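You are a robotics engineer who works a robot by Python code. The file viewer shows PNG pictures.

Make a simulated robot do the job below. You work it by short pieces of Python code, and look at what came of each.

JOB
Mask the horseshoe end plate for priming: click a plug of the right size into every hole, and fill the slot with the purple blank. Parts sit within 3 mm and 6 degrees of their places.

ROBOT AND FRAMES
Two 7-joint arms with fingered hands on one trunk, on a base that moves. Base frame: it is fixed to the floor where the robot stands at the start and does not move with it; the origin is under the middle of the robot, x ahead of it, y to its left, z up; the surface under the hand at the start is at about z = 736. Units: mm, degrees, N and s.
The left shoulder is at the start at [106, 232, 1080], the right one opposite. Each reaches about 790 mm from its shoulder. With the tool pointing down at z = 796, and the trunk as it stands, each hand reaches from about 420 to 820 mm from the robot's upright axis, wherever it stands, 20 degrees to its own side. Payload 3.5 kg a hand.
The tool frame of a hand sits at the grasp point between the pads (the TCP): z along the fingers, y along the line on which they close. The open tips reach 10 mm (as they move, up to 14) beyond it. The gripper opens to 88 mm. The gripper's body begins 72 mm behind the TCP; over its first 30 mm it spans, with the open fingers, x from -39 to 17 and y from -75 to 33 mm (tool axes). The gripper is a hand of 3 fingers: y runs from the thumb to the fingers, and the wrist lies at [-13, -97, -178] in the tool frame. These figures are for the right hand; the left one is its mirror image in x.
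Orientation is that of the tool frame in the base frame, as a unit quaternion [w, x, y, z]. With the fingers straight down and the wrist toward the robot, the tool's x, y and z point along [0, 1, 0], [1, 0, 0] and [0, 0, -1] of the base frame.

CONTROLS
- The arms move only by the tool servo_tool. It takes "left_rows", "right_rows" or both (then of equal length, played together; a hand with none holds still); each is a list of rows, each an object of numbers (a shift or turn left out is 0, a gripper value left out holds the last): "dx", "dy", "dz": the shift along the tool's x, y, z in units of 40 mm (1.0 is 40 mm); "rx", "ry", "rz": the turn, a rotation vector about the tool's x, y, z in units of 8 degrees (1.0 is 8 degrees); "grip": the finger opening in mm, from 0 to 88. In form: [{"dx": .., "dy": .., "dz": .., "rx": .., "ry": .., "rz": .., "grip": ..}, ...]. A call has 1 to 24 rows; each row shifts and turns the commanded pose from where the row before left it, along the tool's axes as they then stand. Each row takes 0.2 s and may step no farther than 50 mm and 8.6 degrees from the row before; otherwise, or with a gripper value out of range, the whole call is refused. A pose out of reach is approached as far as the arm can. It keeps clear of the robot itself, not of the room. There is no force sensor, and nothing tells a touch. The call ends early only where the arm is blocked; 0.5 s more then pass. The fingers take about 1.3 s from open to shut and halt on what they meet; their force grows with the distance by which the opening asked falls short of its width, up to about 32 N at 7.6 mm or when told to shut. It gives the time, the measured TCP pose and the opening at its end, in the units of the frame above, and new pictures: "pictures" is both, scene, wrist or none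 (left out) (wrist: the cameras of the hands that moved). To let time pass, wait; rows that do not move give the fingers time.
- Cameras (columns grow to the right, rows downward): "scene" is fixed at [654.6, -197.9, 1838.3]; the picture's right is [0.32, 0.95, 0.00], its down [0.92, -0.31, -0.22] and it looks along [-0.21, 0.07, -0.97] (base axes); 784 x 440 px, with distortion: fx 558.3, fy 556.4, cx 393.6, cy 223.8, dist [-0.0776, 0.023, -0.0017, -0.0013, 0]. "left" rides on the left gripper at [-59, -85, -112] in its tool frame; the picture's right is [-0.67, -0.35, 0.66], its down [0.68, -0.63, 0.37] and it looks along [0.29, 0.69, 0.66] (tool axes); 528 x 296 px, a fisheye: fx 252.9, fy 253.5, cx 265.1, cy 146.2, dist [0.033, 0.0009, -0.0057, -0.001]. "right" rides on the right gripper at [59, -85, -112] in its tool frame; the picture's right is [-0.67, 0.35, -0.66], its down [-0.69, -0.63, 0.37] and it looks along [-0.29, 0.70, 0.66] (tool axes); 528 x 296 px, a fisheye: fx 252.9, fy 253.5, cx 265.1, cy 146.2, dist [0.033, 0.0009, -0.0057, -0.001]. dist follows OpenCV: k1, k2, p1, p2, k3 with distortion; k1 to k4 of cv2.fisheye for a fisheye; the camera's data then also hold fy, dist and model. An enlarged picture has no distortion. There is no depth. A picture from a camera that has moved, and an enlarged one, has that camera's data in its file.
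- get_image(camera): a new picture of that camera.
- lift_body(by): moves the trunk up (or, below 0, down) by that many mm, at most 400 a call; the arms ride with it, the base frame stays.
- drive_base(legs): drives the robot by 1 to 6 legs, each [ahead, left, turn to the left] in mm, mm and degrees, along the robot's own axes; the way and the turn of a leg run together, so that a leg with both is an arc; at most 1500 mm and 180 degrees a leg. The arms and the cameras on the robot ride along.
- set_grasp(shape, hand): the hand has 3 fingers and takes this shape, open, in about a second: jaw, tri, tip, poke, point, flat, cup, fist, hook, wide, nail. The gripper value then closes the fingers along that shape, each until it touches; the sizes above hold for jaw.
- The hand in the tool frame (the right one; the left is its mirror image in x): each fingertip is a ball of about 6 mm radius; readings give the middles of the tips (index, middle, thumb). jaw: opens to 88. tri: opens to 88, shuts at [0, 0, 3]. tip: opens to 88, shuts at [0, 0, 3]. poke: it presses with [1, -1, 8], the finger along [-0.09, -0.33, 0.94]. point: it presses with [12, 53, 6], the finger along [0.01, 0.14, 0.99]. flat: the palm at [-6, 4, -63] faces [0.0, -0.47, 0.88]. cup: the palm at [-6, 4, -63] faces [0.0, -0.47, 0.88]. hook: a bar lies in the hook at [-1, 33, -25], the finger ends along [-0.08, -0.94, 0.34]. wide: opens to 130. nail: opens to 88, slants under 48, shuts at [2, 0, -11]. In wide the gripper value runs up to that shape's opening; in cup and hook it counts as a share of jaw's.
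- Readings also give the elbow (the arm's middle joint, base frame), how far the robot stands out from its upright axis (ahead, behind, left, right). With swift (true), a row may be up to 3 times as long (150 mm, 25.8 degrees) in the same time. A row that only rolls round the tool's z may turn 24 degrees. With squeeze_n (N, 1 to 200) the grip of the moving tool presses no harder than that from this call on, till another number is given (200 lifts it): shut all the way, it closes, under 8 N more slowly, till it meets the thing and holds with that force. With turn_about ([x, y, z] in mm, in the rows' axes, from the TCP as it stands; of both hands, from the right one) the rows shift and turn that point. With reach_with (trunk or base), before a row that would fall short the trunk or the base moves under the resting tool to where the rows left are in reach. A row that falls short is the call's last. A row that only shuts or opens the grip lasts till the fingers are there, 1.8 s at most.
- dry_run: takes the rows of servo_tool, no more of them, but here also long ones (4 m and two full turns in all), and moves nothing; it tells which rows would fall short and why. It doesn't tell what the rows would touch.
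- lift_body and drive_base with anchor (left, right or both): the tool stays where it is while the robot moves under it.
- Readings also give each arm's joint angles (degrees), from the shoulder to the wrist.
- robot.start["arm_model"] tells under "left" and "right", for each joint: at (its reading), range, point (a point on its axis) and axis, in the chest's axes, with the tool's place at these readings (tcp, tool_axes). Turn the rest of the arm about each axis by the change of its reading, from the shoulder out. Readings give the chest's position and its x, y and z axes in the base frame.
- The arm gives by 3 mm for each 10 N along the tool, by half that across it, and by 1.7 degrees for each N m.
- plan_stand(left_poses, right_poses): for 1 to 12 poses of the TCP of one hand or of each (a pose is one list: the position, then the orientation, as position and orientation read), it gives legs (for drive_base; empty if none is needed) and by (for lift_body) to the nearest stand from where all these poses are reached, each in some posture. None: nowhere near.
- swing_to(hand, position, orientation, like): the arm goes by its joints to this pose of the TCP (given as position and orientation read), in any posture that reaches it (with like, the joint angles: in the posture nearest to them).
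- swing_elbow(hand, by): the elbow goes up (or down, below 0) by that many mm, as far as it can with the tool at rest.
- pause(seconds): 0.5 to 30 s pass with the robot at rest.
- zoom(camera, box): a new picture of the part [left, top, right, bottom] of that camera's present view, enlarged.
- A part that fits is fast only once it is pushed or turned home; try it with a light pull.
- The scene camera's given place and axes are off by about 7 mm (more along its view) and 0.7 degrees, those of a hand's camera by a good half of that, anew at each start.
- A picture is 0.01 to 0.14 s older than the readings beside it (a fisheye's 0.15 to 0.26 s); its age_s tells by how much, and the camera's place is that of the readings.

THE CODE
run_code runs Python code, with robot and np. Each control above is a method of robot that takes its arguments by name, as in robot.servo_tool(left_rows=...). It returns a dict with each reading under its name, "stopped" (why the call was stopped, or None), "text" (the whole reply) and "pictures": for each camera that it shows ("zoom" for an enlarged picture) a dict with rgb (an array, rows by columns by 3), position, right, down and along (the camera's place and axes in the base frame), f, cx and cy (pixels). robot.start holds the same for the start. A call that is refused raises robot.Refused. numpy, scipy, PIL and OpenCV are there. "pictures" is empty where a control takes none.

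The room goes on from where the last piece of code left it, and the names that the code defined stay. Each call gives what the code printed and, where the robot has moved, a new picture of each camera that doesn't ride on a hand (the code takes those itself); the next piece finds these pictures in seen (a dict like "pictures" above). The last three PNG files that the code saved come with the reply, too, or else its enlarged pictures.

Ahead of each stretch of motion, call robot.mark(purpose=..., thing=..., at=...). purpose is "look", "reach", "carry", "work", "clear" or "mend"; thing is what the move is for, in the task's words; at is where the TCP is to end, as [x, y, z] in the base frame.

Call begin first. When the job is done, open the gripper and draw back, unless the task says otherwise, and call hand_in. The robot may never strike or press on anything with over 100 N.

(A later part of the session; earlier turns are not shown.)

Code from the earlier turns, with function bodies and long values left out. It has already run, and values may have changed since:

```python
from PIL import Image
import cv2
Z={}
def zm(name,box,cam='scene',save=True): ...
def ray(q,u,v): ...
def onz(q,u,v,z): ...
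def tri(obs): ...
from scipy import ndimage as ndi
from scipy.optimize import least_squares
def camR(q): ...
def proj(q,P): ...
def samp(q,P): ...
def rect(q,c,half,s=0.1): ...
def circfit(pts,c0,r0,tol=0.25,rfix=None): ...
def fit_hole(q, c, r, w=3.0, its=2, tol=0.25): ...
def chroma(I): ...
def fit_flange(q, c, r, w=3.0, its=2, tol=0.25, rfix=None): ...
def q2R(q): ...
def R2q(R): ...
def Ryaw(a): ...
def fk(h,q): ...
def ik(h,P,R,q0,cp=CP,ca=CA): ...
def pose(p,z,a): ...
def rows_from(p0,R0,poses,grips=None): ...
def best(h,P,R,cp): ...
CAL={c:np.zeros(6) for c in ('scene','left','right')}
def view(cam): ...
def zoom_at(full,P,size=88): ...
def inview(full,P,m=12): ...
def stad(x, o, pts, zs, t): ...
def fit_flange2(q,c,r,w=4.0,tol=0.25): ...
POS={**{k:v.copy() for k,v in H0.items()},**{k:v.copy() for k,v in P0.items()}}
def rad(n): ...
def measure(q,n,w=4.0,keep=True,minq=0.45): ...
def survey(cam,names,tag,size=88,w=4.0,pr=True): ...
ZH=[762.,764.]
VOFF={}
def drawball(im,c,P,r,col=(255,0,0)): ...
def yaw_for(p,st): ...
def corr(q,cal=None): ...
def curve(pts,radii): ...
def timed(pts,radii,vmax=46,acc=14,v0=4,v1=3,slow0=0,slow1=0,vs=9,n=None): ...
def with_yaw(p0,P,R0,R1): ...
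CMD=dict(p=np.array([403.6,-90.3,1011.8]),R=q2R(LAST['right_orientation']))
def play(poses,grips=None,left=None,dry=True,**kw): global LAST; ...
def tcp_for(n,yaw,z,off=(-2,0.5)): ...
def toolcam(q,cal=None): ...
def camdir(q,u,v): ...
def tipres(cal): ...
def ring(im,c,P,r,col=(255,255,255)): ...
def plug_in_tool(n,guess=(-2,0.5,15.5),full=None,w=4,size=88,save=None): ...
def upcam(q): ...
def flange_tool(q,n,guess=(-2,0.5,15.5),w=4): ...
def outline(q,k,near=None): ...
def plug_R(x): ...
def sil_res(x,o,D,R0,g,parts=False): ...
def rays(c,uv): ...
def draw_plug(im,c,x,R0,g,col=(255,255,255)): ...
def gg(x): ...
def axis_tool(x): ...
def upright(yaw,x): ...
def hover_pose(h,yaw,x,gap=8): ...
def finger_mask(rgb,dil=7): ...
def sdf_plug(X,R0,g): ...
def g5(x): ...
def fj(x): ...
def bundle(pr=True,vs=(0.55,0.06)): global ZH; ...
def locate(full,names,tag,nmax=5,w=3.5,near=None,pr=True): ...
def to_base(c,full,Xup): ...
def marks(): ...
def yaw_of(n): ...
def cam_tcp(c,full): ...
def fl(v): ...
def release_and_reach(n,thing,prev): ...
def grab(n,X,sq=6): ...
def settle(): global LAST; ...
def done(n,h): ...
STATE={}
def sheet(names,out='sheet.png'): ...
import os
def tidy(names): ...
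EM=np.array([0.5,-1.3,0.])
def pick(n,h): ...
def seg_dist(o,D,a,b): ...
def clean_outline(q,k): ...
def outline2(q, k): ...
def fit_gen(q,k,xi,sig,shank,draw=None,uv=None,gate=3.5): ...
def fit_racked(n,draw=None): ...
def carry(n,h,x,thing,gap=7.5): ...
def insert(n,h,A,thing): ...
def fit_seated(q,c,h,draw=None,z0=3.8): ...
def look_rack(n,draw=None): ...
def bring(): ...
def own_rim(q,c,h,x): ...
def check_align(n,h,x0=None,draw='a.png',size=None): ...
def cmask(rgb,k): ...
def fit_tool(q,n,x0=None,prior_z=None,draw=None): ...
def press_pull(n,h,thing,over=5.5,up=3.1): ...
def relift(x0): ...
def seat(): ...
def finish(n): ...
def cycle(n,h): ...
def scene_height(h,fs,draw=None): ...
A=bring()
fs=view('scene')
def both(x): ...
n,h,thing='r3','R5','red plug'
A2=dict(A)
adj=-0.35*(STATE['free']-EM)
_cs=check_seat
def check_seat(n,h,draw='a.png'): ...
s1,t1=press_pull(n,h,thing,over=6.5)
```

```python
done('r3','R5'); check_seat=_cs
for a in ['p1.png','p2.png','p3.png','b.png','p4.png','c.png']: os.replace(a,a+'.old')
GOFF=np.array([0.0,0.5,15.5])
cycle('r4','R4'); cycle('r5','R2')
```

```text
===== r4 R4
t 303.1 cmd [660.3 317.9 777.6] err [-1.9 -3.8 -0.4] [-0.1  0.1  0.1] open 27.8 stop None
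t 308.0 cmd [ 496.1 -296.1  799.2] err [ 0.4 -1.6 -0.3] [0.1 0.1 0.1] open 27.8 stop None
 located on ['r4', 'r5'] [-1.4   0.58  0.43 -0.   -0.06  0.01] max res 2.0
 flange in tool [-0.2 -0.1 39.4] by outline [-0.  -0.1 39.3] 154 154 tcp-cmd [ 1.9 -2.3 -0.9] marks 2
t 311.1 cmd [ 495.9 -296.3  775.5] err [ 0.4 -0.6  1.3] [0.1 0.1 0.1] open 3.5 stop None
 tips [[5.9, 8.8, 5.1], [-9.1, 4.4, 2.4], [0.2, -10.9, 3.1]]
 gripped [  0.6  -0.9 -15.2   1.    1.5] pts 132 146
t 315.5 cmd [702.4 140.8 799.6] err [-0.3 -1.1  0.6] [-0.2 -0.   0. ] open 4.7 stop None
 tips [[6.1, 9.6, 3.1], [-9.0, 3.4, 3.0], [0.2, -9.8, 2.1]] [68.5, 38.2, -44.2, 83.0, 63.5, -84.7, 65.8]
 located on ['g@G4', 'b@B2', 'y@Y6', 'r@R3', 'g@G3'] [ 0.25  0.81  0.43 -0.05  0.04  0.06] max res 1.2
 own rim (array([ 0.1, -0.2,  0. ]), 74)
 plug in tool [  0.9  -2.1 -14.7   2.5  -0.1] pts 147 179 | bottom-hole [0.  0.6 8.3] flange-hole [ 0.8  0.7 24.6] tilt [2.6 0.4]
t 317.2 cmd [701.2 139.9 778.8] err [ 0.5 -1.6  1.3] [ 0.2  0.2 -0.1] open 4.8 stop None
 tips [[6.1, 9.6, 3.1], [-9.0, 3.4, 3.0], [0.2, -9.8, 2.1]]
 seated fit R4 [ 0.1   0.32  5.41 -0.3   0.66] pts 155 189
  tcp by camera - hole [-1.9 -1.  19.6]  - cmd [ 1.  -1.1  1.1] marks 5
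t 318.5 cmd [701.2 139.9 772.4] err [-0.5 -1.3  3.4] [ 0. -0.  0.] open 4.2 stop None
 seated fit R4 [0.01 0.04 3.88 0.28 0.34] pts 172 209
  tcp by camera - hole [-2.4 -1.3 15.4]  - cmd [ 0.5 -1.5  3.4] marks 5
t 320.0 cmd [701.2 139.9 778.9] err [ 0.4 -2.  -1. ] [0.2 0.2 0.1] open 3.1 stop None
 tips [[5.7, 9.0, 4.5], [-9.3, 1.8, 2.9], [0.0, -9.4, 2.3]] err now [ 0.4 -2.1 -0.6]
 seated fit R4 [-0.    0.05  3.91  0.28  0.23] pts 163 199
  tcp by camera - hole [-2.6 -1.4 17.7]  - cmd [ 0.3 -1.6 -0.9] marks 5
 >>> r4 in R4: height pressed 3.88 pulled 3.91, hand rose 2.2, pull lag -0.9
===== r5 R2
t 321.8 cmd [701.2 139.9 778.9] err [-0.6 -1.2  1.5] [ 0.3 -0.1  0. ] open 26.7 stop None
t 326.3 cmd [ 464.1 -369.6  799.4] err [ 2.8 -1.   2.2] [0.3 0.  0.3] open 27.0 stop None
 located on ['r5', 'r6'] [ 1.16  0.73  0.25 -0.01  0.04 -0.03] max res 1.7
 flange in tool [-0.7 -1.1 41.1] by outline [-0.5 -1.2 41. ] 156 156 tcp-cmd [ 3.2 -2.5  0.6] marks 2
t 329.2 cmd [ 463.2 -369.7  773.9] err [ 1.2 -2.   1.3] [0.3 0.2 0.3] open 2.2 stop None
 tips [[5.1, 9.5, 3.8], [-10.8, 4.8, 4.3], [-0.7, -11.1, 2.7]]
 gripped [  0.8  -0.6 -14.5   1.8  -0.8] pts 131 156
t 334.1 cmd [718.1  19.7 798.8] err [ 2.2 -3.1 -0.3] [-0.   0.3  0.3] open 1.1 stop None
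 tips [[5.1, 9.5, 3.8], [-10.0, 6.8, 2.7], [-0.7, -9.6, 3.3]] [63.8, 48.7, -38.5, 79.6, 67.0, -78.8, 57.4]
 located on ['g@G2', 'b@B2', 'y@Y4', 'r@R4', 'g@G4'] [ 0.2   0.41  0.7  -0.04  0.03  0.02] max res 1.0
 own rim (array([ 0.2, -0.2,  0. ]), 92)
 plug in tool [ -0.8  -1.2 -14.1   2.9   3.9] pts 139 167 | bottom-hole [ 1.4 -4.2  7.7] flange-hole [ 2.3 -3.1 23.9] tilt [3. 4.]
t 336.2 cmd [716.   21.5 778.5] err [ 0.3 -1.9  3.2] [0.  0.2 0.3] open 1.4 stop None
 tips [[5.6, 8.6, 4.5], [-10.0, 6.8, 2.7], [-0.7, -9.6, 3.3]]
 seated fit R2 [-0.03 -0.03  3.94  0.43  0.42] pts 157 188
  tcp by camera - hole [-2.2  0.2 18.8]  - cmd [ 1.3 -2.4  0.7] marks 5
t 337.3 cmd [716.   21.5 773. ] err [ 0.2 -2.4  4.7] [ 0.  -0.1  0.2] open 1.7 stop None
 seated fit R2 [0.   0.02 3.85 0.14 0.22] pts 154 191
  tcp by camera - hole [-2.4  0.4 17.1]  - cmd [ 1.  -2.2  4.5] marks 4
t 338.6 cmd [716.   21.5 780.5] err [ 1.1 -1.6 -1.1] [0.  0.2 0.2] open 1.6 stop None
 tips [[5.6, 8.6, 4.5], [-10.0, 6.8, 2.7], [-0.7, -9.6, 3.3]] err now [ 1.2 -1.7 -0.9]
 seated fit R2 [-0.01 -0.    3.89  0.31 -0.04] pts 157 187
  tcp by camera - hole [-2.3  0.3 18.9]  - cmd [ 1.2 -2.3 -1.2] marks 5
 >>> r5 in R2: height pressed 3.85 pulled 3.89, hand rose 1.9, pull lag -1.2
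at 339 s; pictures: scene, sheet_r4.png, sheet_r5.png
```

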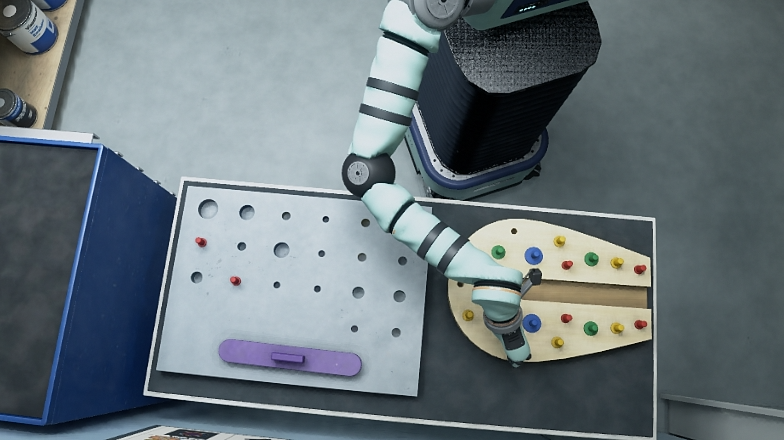

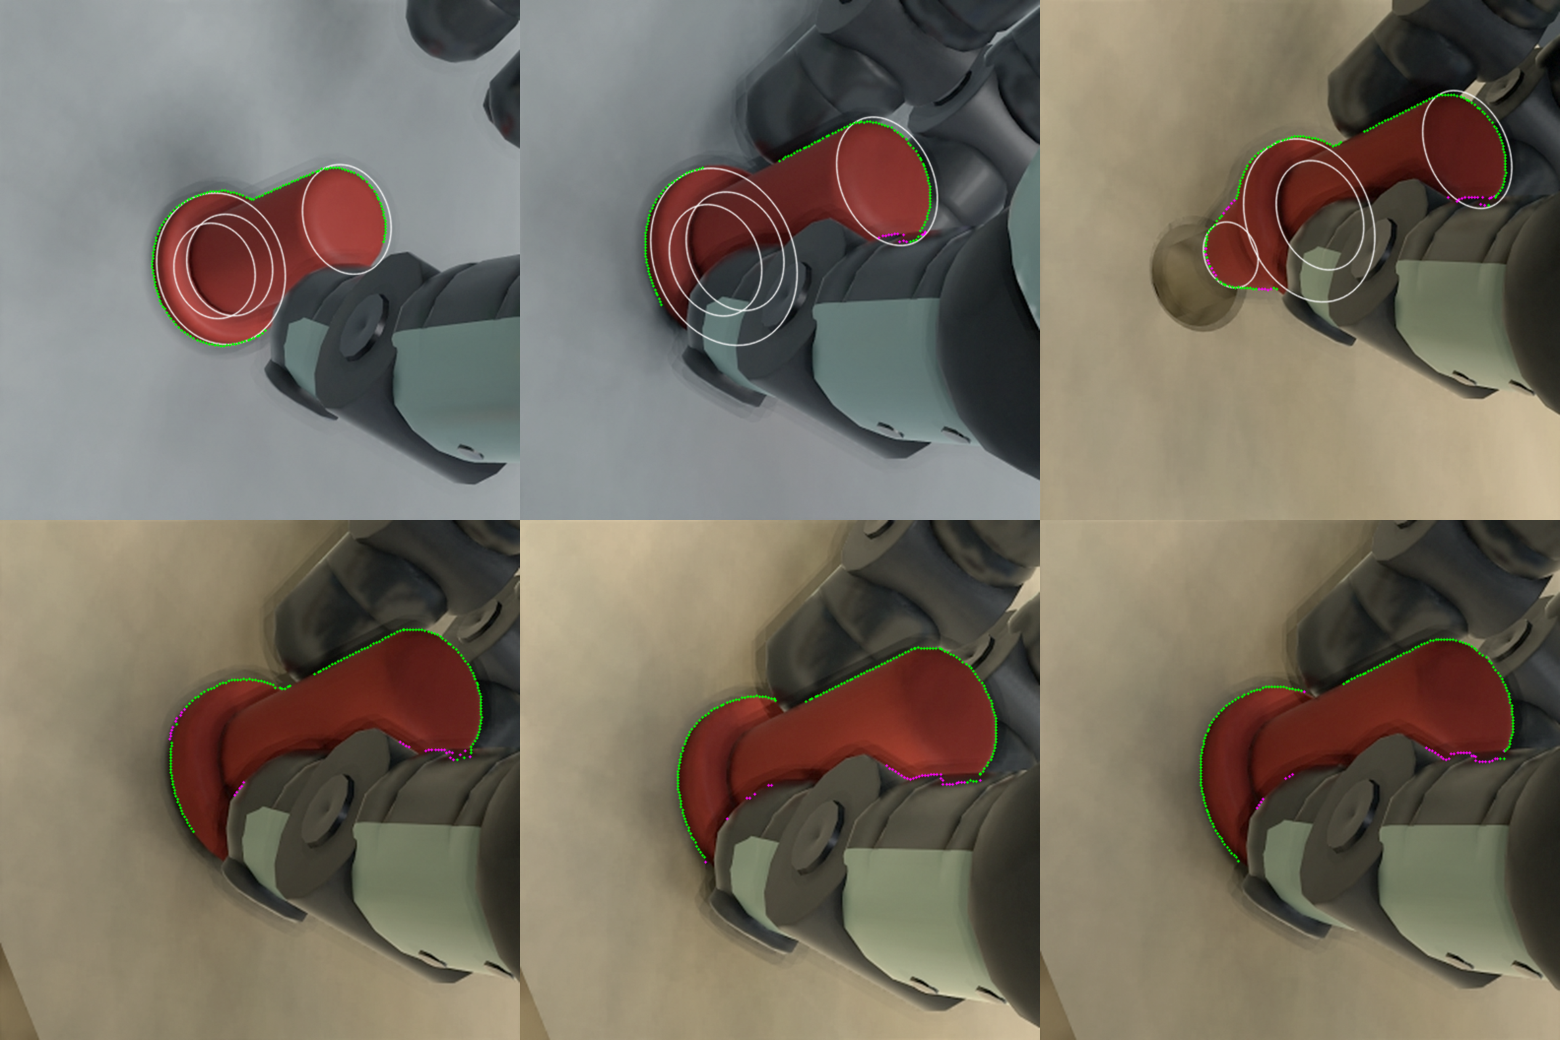

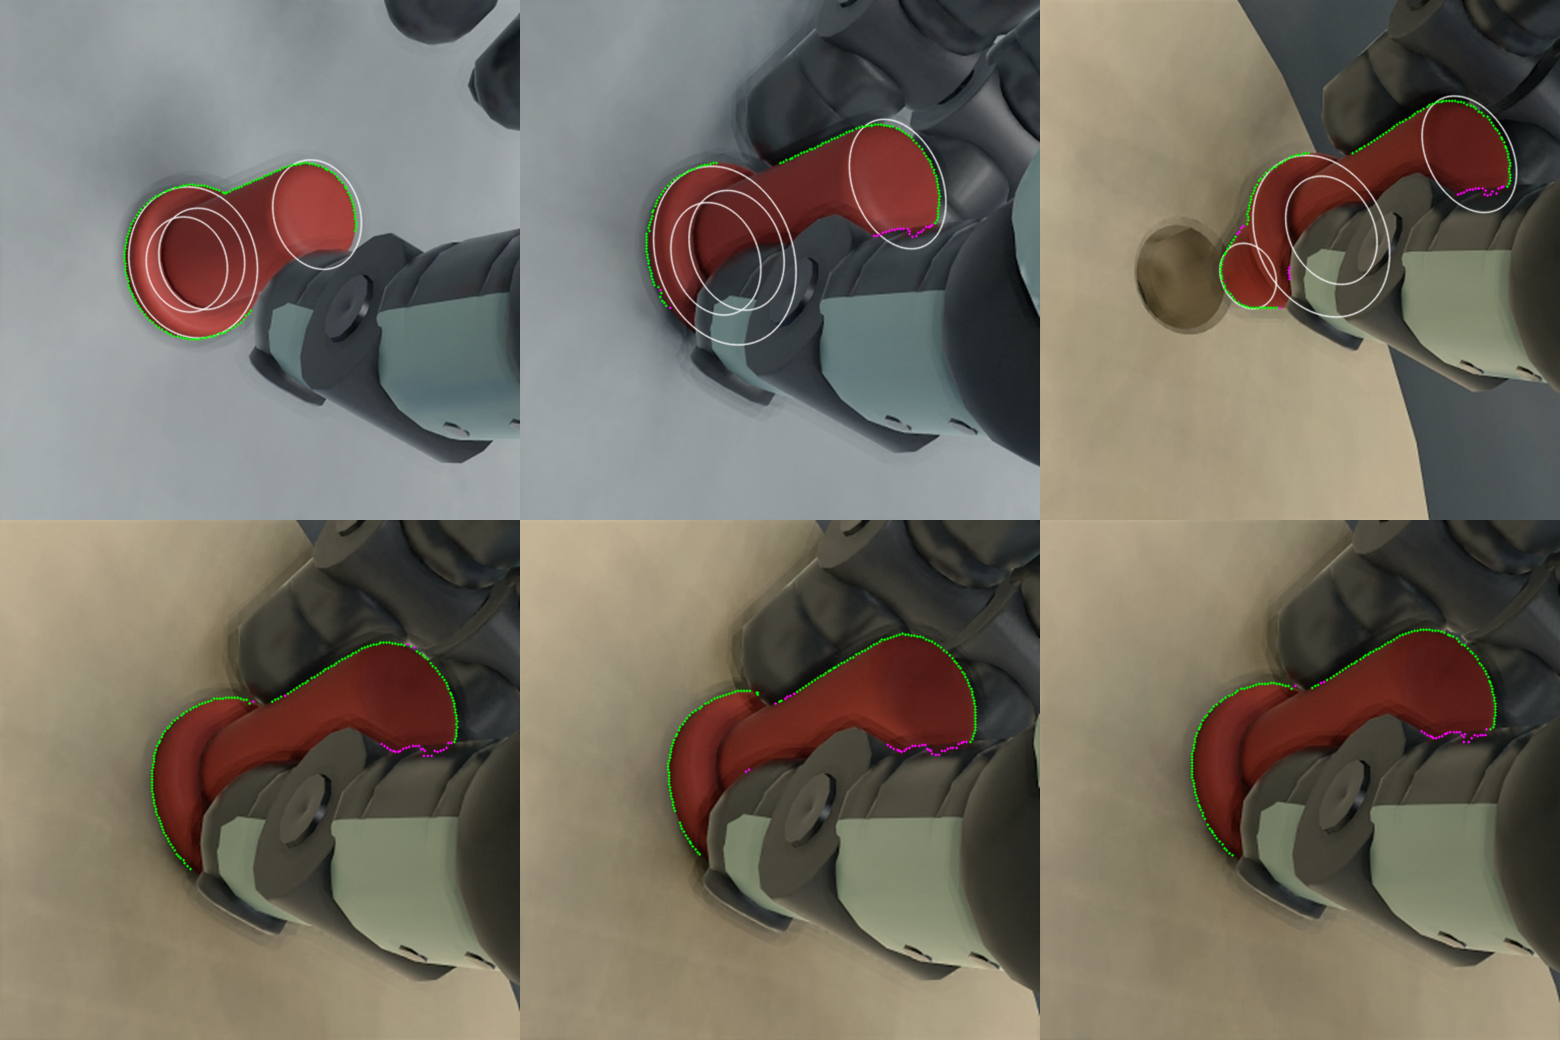

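```python
GOFF=np.array([-0.3,0.5,15.5])
cycle('r6','R1'); cycle('r7','R0')
```

```text
===== r6 R1
t 340.4 cmd [716.   21.5 780.5] err [ 0.2 -2.2  0.8] [-0.1  0.2  0.2] open 27.9 stop None
t 344.9 cmd [ 431.9 -442.8  799.1] err [-0.9 -1.7 -0.1] [-0.1 -0.1  0.3] open 27.6 stop None
 located on ['r6'] [ 0.63  0.3   0.1  -0.01  0.02 -0.01] max res 0.9
 flange in tool [ 1.8  1.8 38.3] by outline [ 1.9  1.6 38. ] 202 202 tcp-cmd [-0.4 -3.3 -1.9] marks 1
t 348.0 cmd [ 433.7 -442.2  776.6] err [ 0.3 -1.8  0.6] [-0.2  0.   0.4] open 3.7 stop None
 tips [[5.3, 8.5, 4.6], [-8.6, 9.0, 2.4], [0.2, -9.1, 3.1]]
 gripped [ -0.3   0.7 -14.3   4.4  -2.3] pts 125 144
t 354.5 cmd [510.2 109.6 798.8] err [ 2.  -0.7  0.8] [0.  0.  0.2] open 3.7 stop None
 tips [[4.5, 6.8, 2.5], [-9.6, 8.4, 3.2], [0.5, -8.4, 1.4]] [48.9, 56.1, -42.2, 131.5, 66.1, -103.5, 94.0]
 located on ['b@B1', 'y@Y3', 'r@R3', 'g@G3', 'r@R4'] [ 0.46 -1.28  0.12 -0.01  0.07  0.07] max res 1.8
 own rim (array([ 0. , -0.3,  0. ]), 89)
 plug in tool [ -2.1  -1.4 -13.9   2.1  -1.3] pts 99 154 | bottom-hole [ 2.2 -0.2  8.8] flange-hole [ 2.8 -0.4 25. ] tilt [ 2.3 -0.8]
t 356.7 cmd [508.1 110.  777.9] err [ 0.4 -0.7  1. ] [ 0.1 -0.1  0.2] open 2.2 stop None
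 tips [[4.5, 6.8, 2.5], [-10.4, 8.1, 2.6], [0.4, -9.3, 2.2]]
 seated fit R1 [-0.01  0.02  4.35  0.14  1.84] pts 99 154
  tcp by camera - hole [-2.2  2.7 19.2]  - cmd [ 0.5 -0.1  1.7] marks 5
t 358.0 cmd [508.1 110.  772.4] err [-0.6 -0.9  4.3] [ 0.1 -0.1  0.2] open 2.4 stop None
 seated fit R1 [0.   0.02 3.97 0.12 0.32] pts 87 128
  tcp by camera - hole [-2.   2.9 15.5]  - cmd [0.6 0.1 3.5] marks 5
t 359.5 cmd [508.1 110.  779. ] err [-1.  -2.2  1.9] [0.  0.  0.2] open 3.5 stop None
 tips [[5.0, 5.8, 2.9], [-9.7, 9.5, 3.7], [-0.9, -8.0, 2.7]] err now [-0.7 -2.2  2. ]
 seated fit R1 [-0.07 -0.16  7.15  3.88 -1.52] pts 45 166
  tcp by camera - hole [-2.3  1.2 19.8]  - cmd [ 0.3 -1.6  1.1] marks 5
 >>> r6 in R1: height pressed 3.97 pulled 7.15, hand rose 4.2, pull lag 1.1
Traceback (most recent call last):
  File "code74", line 3, in <module>
    cycle('r6','R1'); cycle('r7','R0')
    ~~~~~^^^^^^^^^^^
  File "code66", line 6, in cycle
    finish(n)
    ~~~~~~^^^
  File "code63", line 12, in finish
    seat(); sheet(fs,'sheet_%s.png'%n)
    ~~~~^^
  File "code63", line 8, in seat
    assert s1[2]<4.4 and s1[2]-STATE['sp'][2]<0.5 and lag<-0.6 and rise>1,'not fast?'
           ^^^^^^^^^^^^^^^^^^^^^^^^^^^^^^^^^^^^^^^^^^^^^^^^^^^^^^^^^^^^^^
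AssertionError: not fast?
at 360 s; pictures: scene, b.png, p4.png, c.png
```

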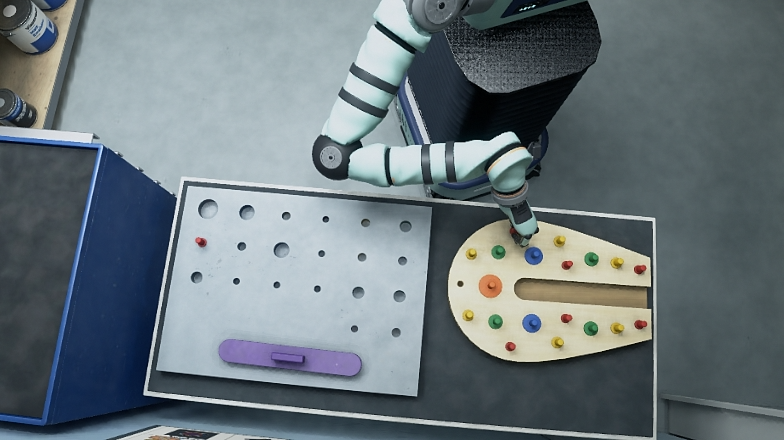

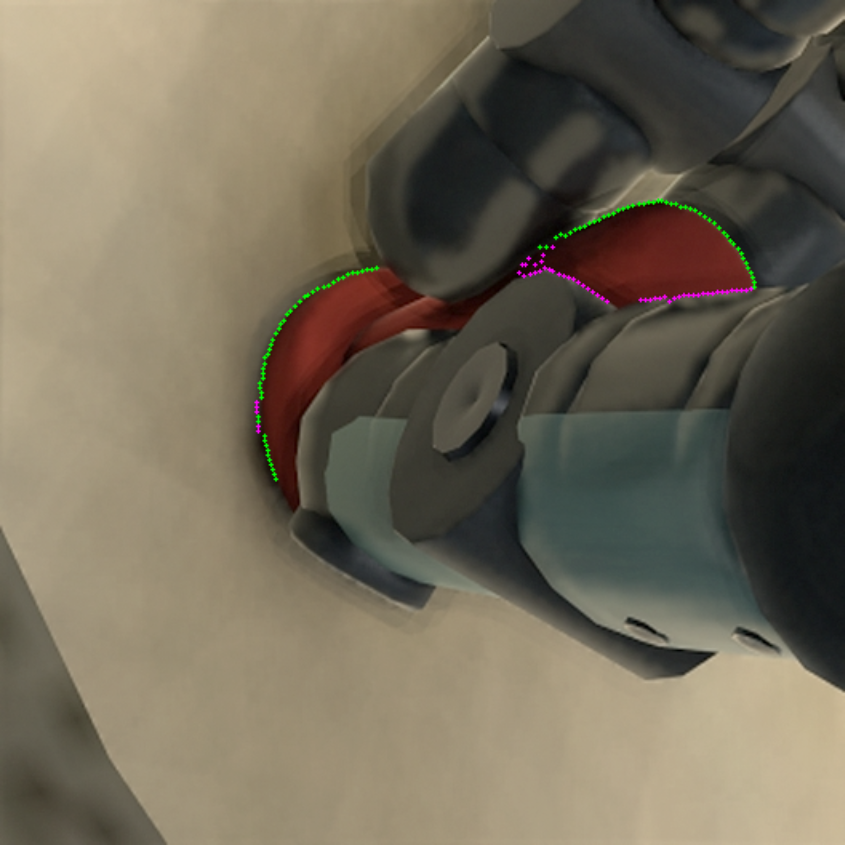

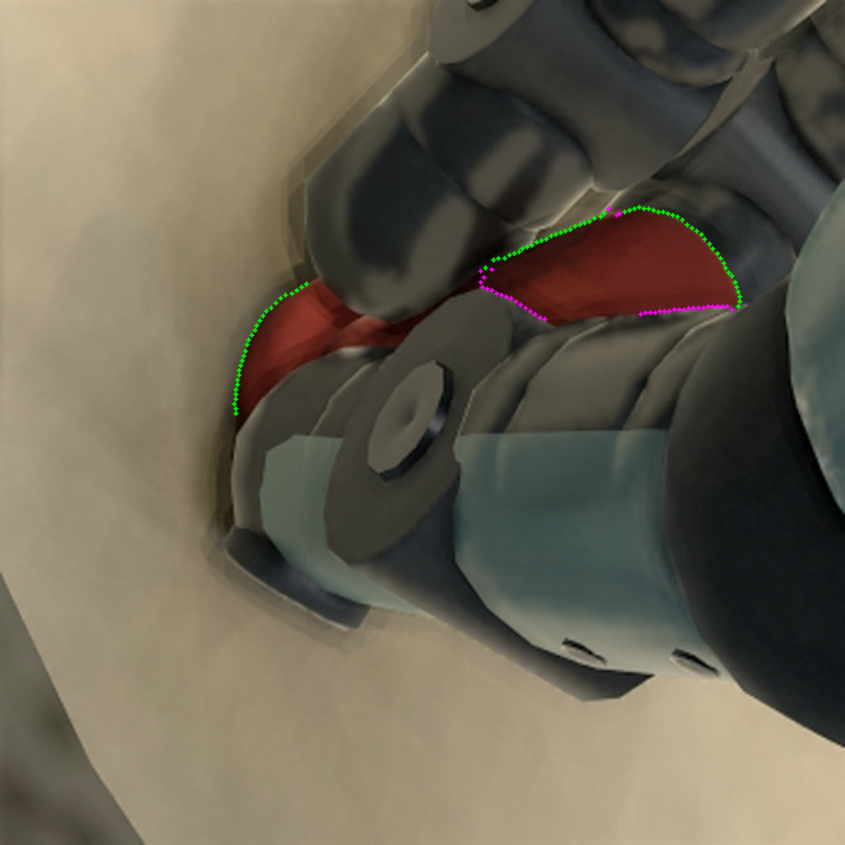

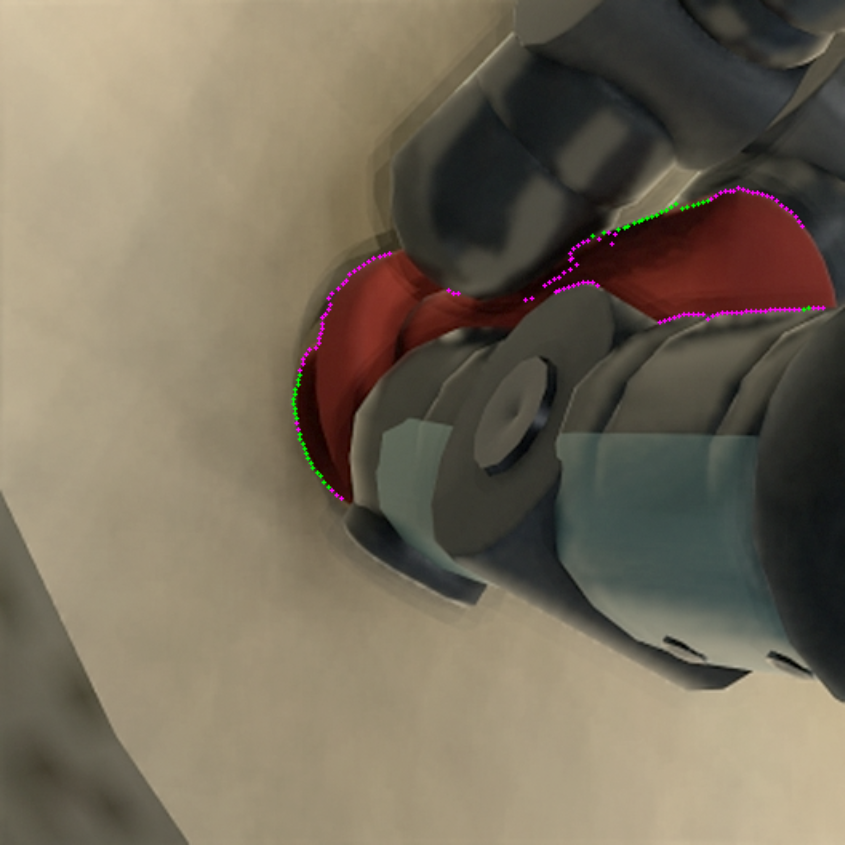

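```python
A=relift([-2.8,-1.3,-12,2,0])
```

```text
t 361.2 cmd [508.1 110.  791.5] err [ 0.1 -2.2  1.4] [0.  0.  0.2] open 3.4 stop None
[[5.0, 5.8, 2.9], [-9.0, 9.9, 2.8], [-1.3, -8.0, 3.3]]
 located on ['b@B1', 'y@Y3', 'r@R3', 'g@G3', 'r@R4'] [-0.74 -0.47 -0.53 -0.03  0.04  0.1 ] max res 1.3
 own rim (array([ 0.1, -0.1,  0. ]), 66)
 plug in tool [ -3.1  -1.5 -11.6   2.5  -1.3] pts 110 157 | bottom-hole [-1.5 -1.5  4.3] flange-hole [-0.7 -1.7 20.6] tilt [ 2.7 -0.7]
[-0.  -1.7  1. ]
at 362 s; pictures: scene, p3.png
```

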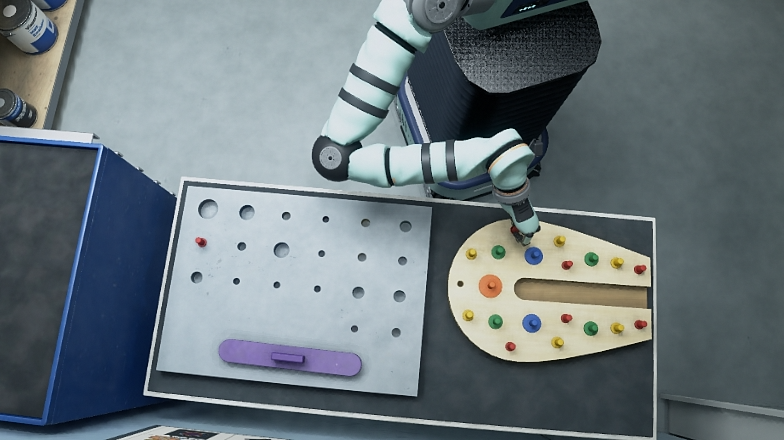

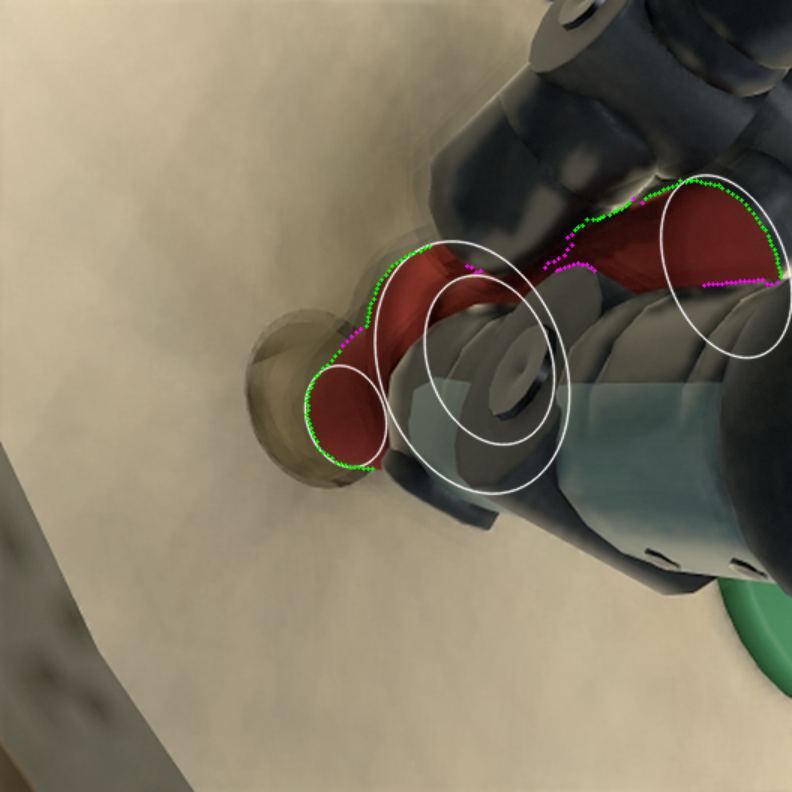

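```python
def seat():
    n,h,thing,A=[STATE[k] for k in('n','h','thing','A')]; fz=STATE['free'][2]
    A=dict(A); adj=-0.35*(STATE['free']-EM); adj[2]=-0.3*fz; A['top']=A['top']+adj; A['bot']=A['bot']+adj
    s0,t0=insert(n,h,A,thing); assert s0[2]<7.5,'not in'
    fz=float(np.clip(0.5*(fz+(t0-CMD['p'])[2]),-0.3,1.2))
    s1,t1=press_pull(n,h,thing,over=6.0+max(0,min(s0[2]-4.2,2)),up=3.0-fz); lag=(t1-CMD['p'])[2]-fz; rise=t1[2]-STATE['tp'][2]
    print(' >>> %s in %s: height pressed %.2f pulled %.2f, hand rose %.1f, pull lag %.1f'%(n,h,STATE['sp'][2],s1[2],rise,lag))
    assert s1[2]<4.4 and s1[2]-STATE['sp'][2]<0.5 and lag<-0.6 and rise>1,'not fast?'
    done(n,h)
finish('r6')
```

```text
t 363.1 cmd [508.3 111.7 775. ] err [-0.5 -1.8  2.2] [ 0.2 -0.   0.3] open 2.7 stop None
 tips [[5.0, 5.8, 2.9], [-8.9, 8.9, 3.0], [-1.2, -8.0, 3.2]]
 seated fit R1 [-0.04 -0.08  3.95  0.62  0.36] pts 97 141
  tcp by camera - hole [-3.3  3.3 16.3]  - cmd [-0.8 -1.2  1.7] marks 5
t 364.2 cmd [508.3 111.7 769. ] err [-0.7 -1.1  5.8] [ 0.2 -0.2  0.3] open 3.4 stop None
 seated fit R1 [-0.    0.01  3.94  0.19  0.53] pts 81 119
  tcp by camera - hole [-3.   3.5 14.1]  - cmd [-0.5 -1.   5.5] marks 5
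t 365.3 cmd [508.3 111.7 776.3] err [-0.5 -1.4 -0.1] [ 0.2 -0.   0.3] open 3.3 stop None
 tips [[4.8, 6.5, 3.3], [-9.7, 9.0, 2.9], [0.2, -8.1, 3.4]] err now [-0.6 -1.4 -0.1]
 seated fit R1 [-0.01 -0.    3.89  0.32  0.4 ] pts 85 123
  tcp by camera - hole [-3.3  3.4 15.6]  - cmd [-0.8 -1.1 -0.3] marks 5
 >>> r6 in R1: height pressed 3.94 pulled 3.89, hand rose 1.5, pull lag -1.5
at 366 s; pictures: scene, sheet_r6.png
```

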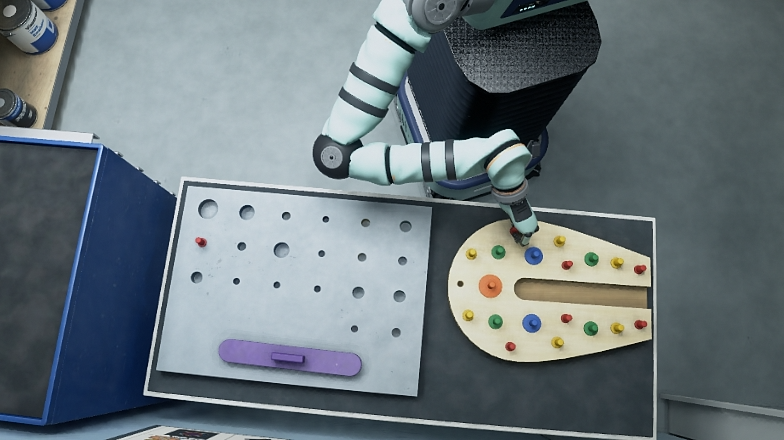

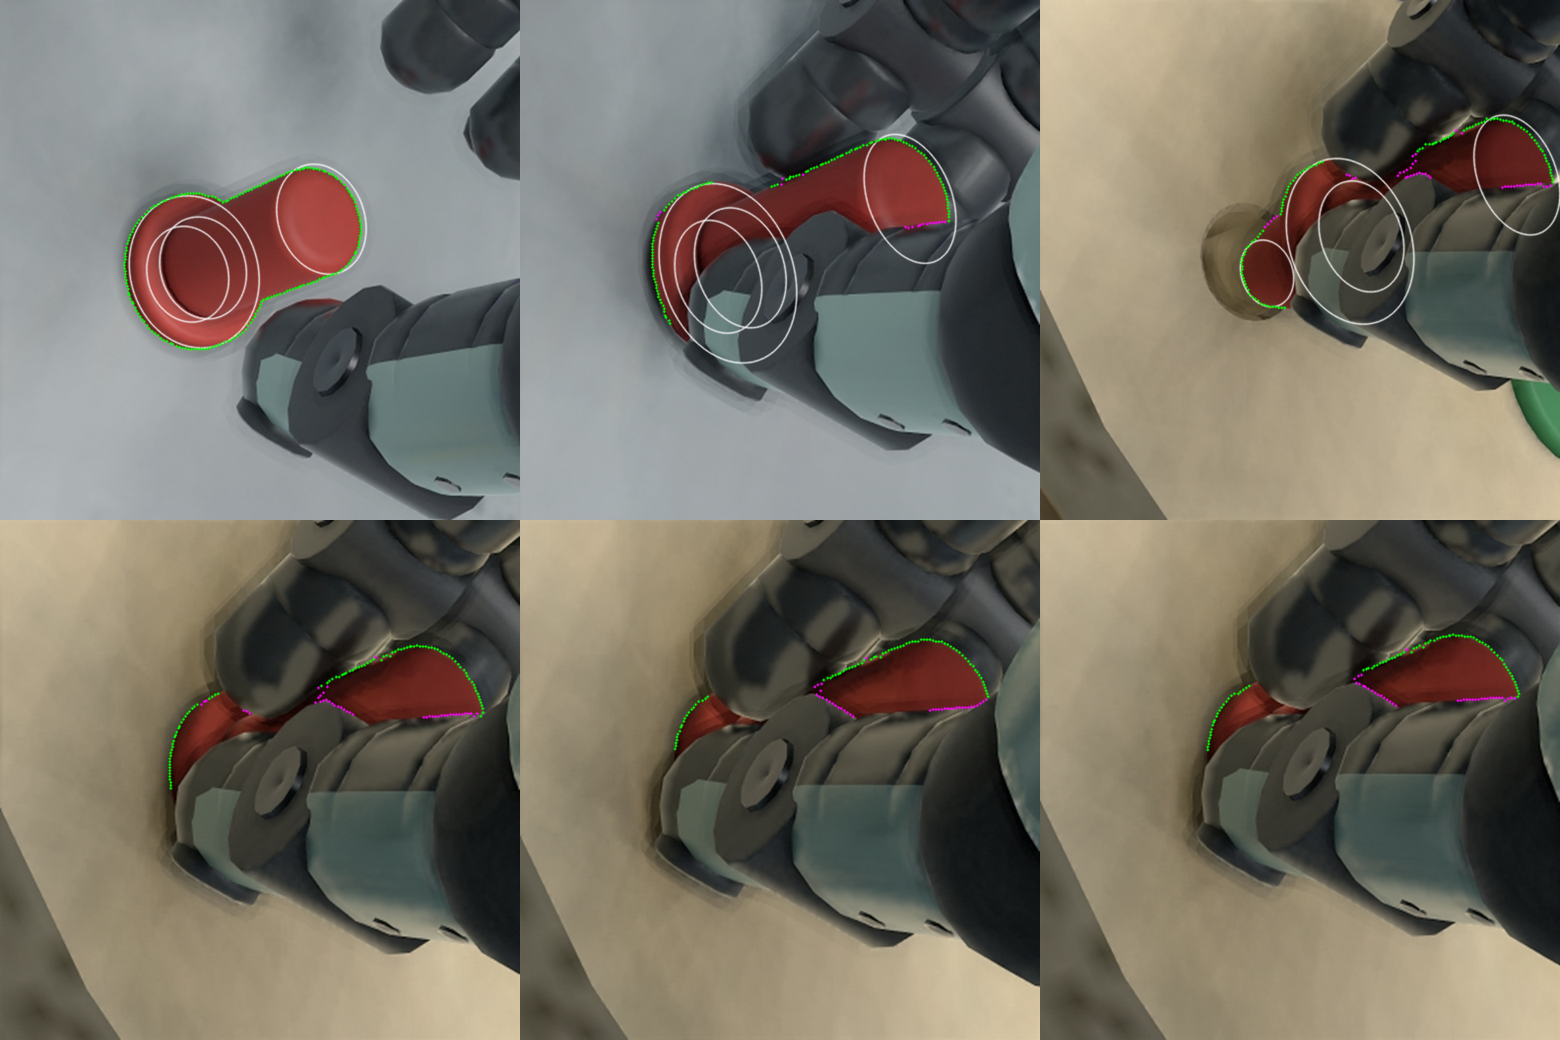

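```python
GOFF=np.array([0.0,0.5,15.5])
cycle('r7','R0')
```

```text
===== r7 R0
t 367.3 cmd [508.3 111.7 776.3] err [-0.9 -0.9  1.8] [ 0.2 -0.   0.3] open 29.2 stop None
t 372.0 cmd [ 335.9 -488.3  799.6] err [-1.4 -3.6 -0.2] [0.3 0.2 0.1] open 29.4 stop None
 located on ['r7'] [-1.05  0.68 -0.13 -0.03 -0.04  0.  ] max res 1.5
 flange in tool [ 2.5  0.8 41. ] by outline [ 2.7  0.6 40.7] 198 198 tcp-cmd [-0.4 -4.6  0.4] marks 1
t 375.6 cmd [ 337.3 -487.4  774.4] err [ 0.8 -2.7 -0.2] [0.3 0.2 0.1] open 6.6 stop None
 tips [[5.5, 6.8, 3.0], [-9.1, 6.2, 3.8], [0.2, -12.4, 2.0]]
 gripped [ -0.2   0.6 -14.5   2.1  -2.2] pts 132 152
t 380.3 cmd [575.  -28.4 798.7] err [-1.7 -2.1  2.3] [-0.1 -0.1 -0. ] open 5.5 stop None
 tips [[4.9, 5.5, 3.6], [-9.3, 6.1, 4.4], [-0.9, -11.8, 2.2]] [-54.1, 143.6, 40.1, 110.3, 54.9, -35.6, 107.2]
 located on ['o@O', 'y@Y1', 'y@Y2', 'g@G1', 'g@G2'] [-0.76  0.36  0.83 -0.04  0.02  0.04] max res 1.2
 own rim (array([ 0.2, -0.2,  0. ]), 67)
 plug in tool [ -0.7   0.5 -14.    1.4  -2.8] pts 143 191 | bottom-hole [-2.9 -1.5  9.9] flange-hole [-2.5 -2.3 26.2] tilt [ 1.4 -2.9]
t 382.3 cmd [576.7 -26.4 776.9] err [ 0.2 -3.3  2.5] [ 0.1 -0.1 -0. ] open 6.1 stop None
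 tips [[4.6, 5.3, 2.7], [-8.5, 4.3, 2.5], [-0.3, -12.2, 1.1]]
 seated fit R0 [ 0.08  0.16  4.16 -0.94  1.38] pts 153 208
  tcp by camera - hole [ 1.1  1.9 18.3]  - cmd [ 0.1 -2.   1.7] marks 5
t 383.5 cmd [576.7 -26.4 770.9] err [-0.2 -0.9  4.9] [0.  0.  0.1] open 5.7 stop None
 seated fit R0 [-0.05 -0.08  3.76  0.82  1.26] pts 136 215
  tcp by camera - hole [ 1.1  2.1 14.6]  - cmd [ 0.2 -1.8  4.1] marks 5
t 384.8 cmd [576.7 -26.4 776.8] err [-0.4 -1.9  1.1] [-0.1  0.1  0.1] open 5.0 stop None
 tips [[4.6, 5.3, 2.7], [-8.5, 4.3, 2.5], [0.7, -11.8, 3.2]] err now [-0.5 -1.9  1.1]
 seated fit R0 [0.02 0.06 3.78 0.23 0.04] pts 140 203
  tcp by camera - hole [ 1.   2.1 16. ]  - cmd [ 0.  -1.8 -0.5] marks 5
 >>> r7 in R0: height pressed 3.76 pulled 3.78, hand rose 1.3, pull lag -1.7
at 385 s; pictures: scene, sheet_r7.png
```

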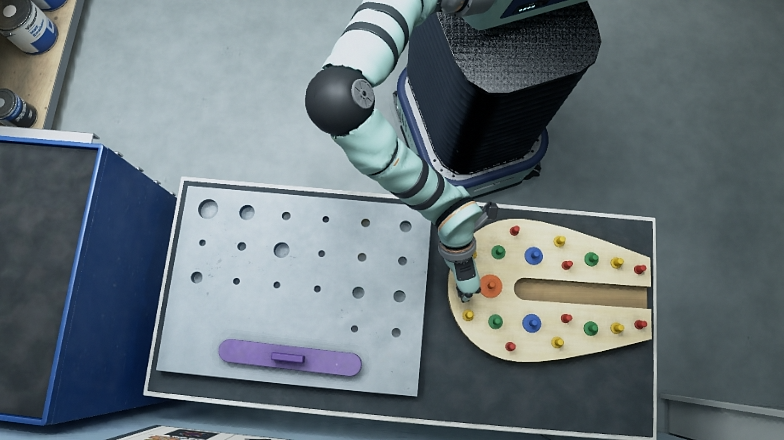

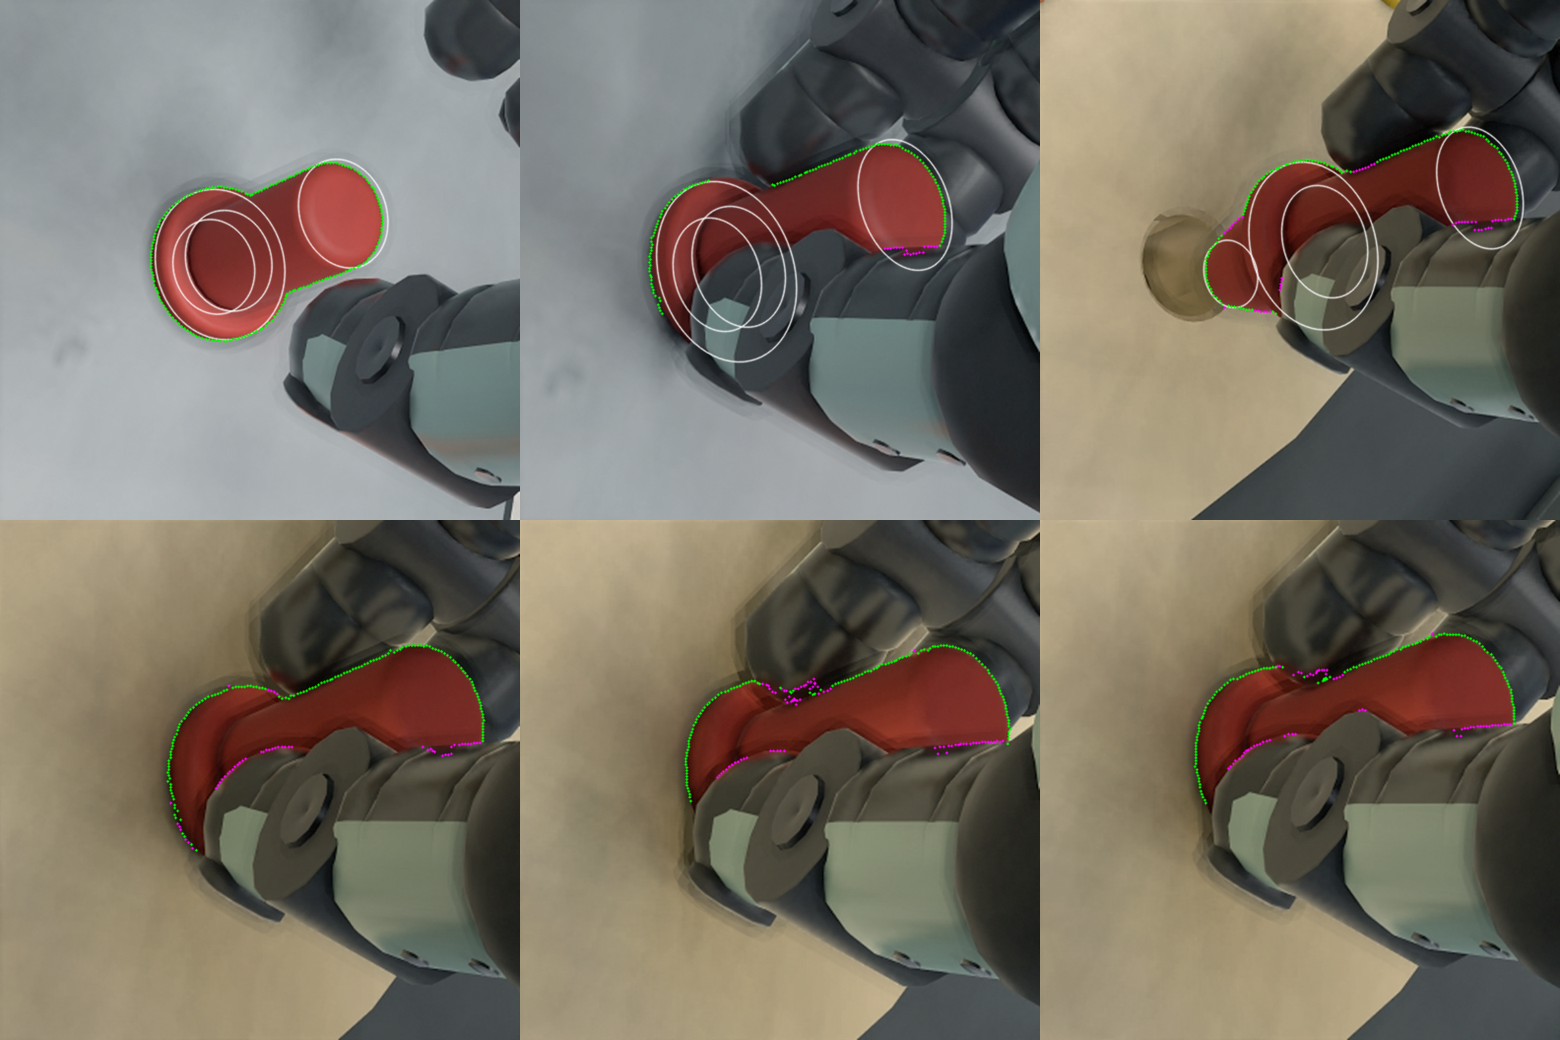

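```python
fs=view('scene')
# slot: edge points on the plate's top
ZT=ZH[0]+0.6
u0=(POS['R5']+POS['R6'])/2-POS['R0']; u0[2]=0; u0/=np.linalg.norm(u0); v0=np.array([u0[1],-u0[0],0]); print('axis deg',np.degrees(np.arctan2(u0[1],u0[0])))
org=POS['O']+[0.65,-0.5,0]; org[2]=ZT
def edge_along(c,P0s,nrm,w=3,sign=1):
    ts=np.arange(-w,w,0.05); Pp=P0s[:,None]+ts[None,:,None]*(nrm[:,None] if nrm.ndim==2 else nrm); I=samp(c,Pp).sum(-1); ok=~np.isnan(I).any(1)
    G=sign*ndi.gaussian_filter1d(np.nan_to_num(I),3,axis=1,order=1); k=G.argmax(1); ok&=(k>1)&(k<len(ts)-2); return Pp[np.arange(len(P0s)),k][ok]
def uv_(Pp): return np.c_[(Pp-org)@u0,(Pp-org)@v0]
with np.printoptions(precision=2):
  for uc in (90,190,290):
    q_=zoom_at(fs,org+u0*uc,100); c=corr(q_); us=np.arange(max(uc-55,75),min(uc+55,320),2.)
    for sg in (1,-1):
        e=uv_(edge_along(c,org+us[:,None]*u0+sg*22*v0,sg*v0)); print(uc,sg,len(e),np.median(e[:,1]),np.std(e[:,1]))
    if uc==90:
        an=np.radians(np.arange(-75,76,3)); nr=-np.cos(an)[:,None]*u0+np.sin(an)[:,None]*v0
        e=uv_(edge_along(c,org+69*u0+22*nr,nr)); x=least_squares(lambda x:np.hypot(*(e-x[:2]).T)-x[2],[69,0,22],loss='cauchy',f_scale=.15).x; print('round end',x,'apex',x[0]-x[2]); Image.fromarray(q_['rgb']).save('a.png')
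    if uc==290:
        for sg in (1,-1):
            e=uv_(edge_along(c,org+326*u0+sg*np.arange(28,70,2.)[:,None]*v0,u0,w=6,sign=-1)); print('end',np.median(e[:,0]))
  print({h:uv_(POS[h][None]+[0.6,-0.5,0])[0] for h in ('R3','R4','R5','R6','Y5','Y6','B1','B2','G3','G4')})
# blank
qb1=zoom_at(fs,np.array([608,-390,775.]),165); qb2=dict(Z['r3']); qb2['cam']='right'; cb2=corr(qb2,CAL['right']+VOFF['r0']); cb2['position']=cb2['position']+[0,-3.3,0]; cb1=corr(qb1)
Image.fromarray(cv2.resize(qb1['rgb'],None,fx=2,fy=2)).save('b.png'); Image.fromarray(cv2.resize(qb2['rgb'],None,fx=2,fy=2)).save('c.png')
```

```text
axis deg 67.09451048625783
90 1 35 21.999999999999943 0.045981362684073386
90 -1 35 -22.099999999999902 0.045490523794534235
round end [68.23 -0.   21.97] apex 46.262530782782825
190 1 55 21.799999999999898 0.05909790168414945
190 -1 55 -22.249999999999986 0.06282600924788853
290 1 43 21.650000000000063 0.0495790828030876
290 -1 43 -22.39999999999991 0.0461614726541502
end 330.14999999999986
end 330.8499999999999
{'R3': array([148.55, -52.19]), 'R4': array([148.47,  52.1 ]), 'R5': array([293.94, -54.18]), 'R6': array([294.01,  54.07]), 'Y5': array([248.77, -64.2 ]), 'Y6': array([248.84,  64.19]), 'B1': array([ 83.29, -66.22]), 'B2': array([83.24, 66.19]), 'G3': array([198.69, -68.26]), 'G4': array([198.69,  68.23])}
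at 385 s; pictures: a.png, b.png, c.png
```

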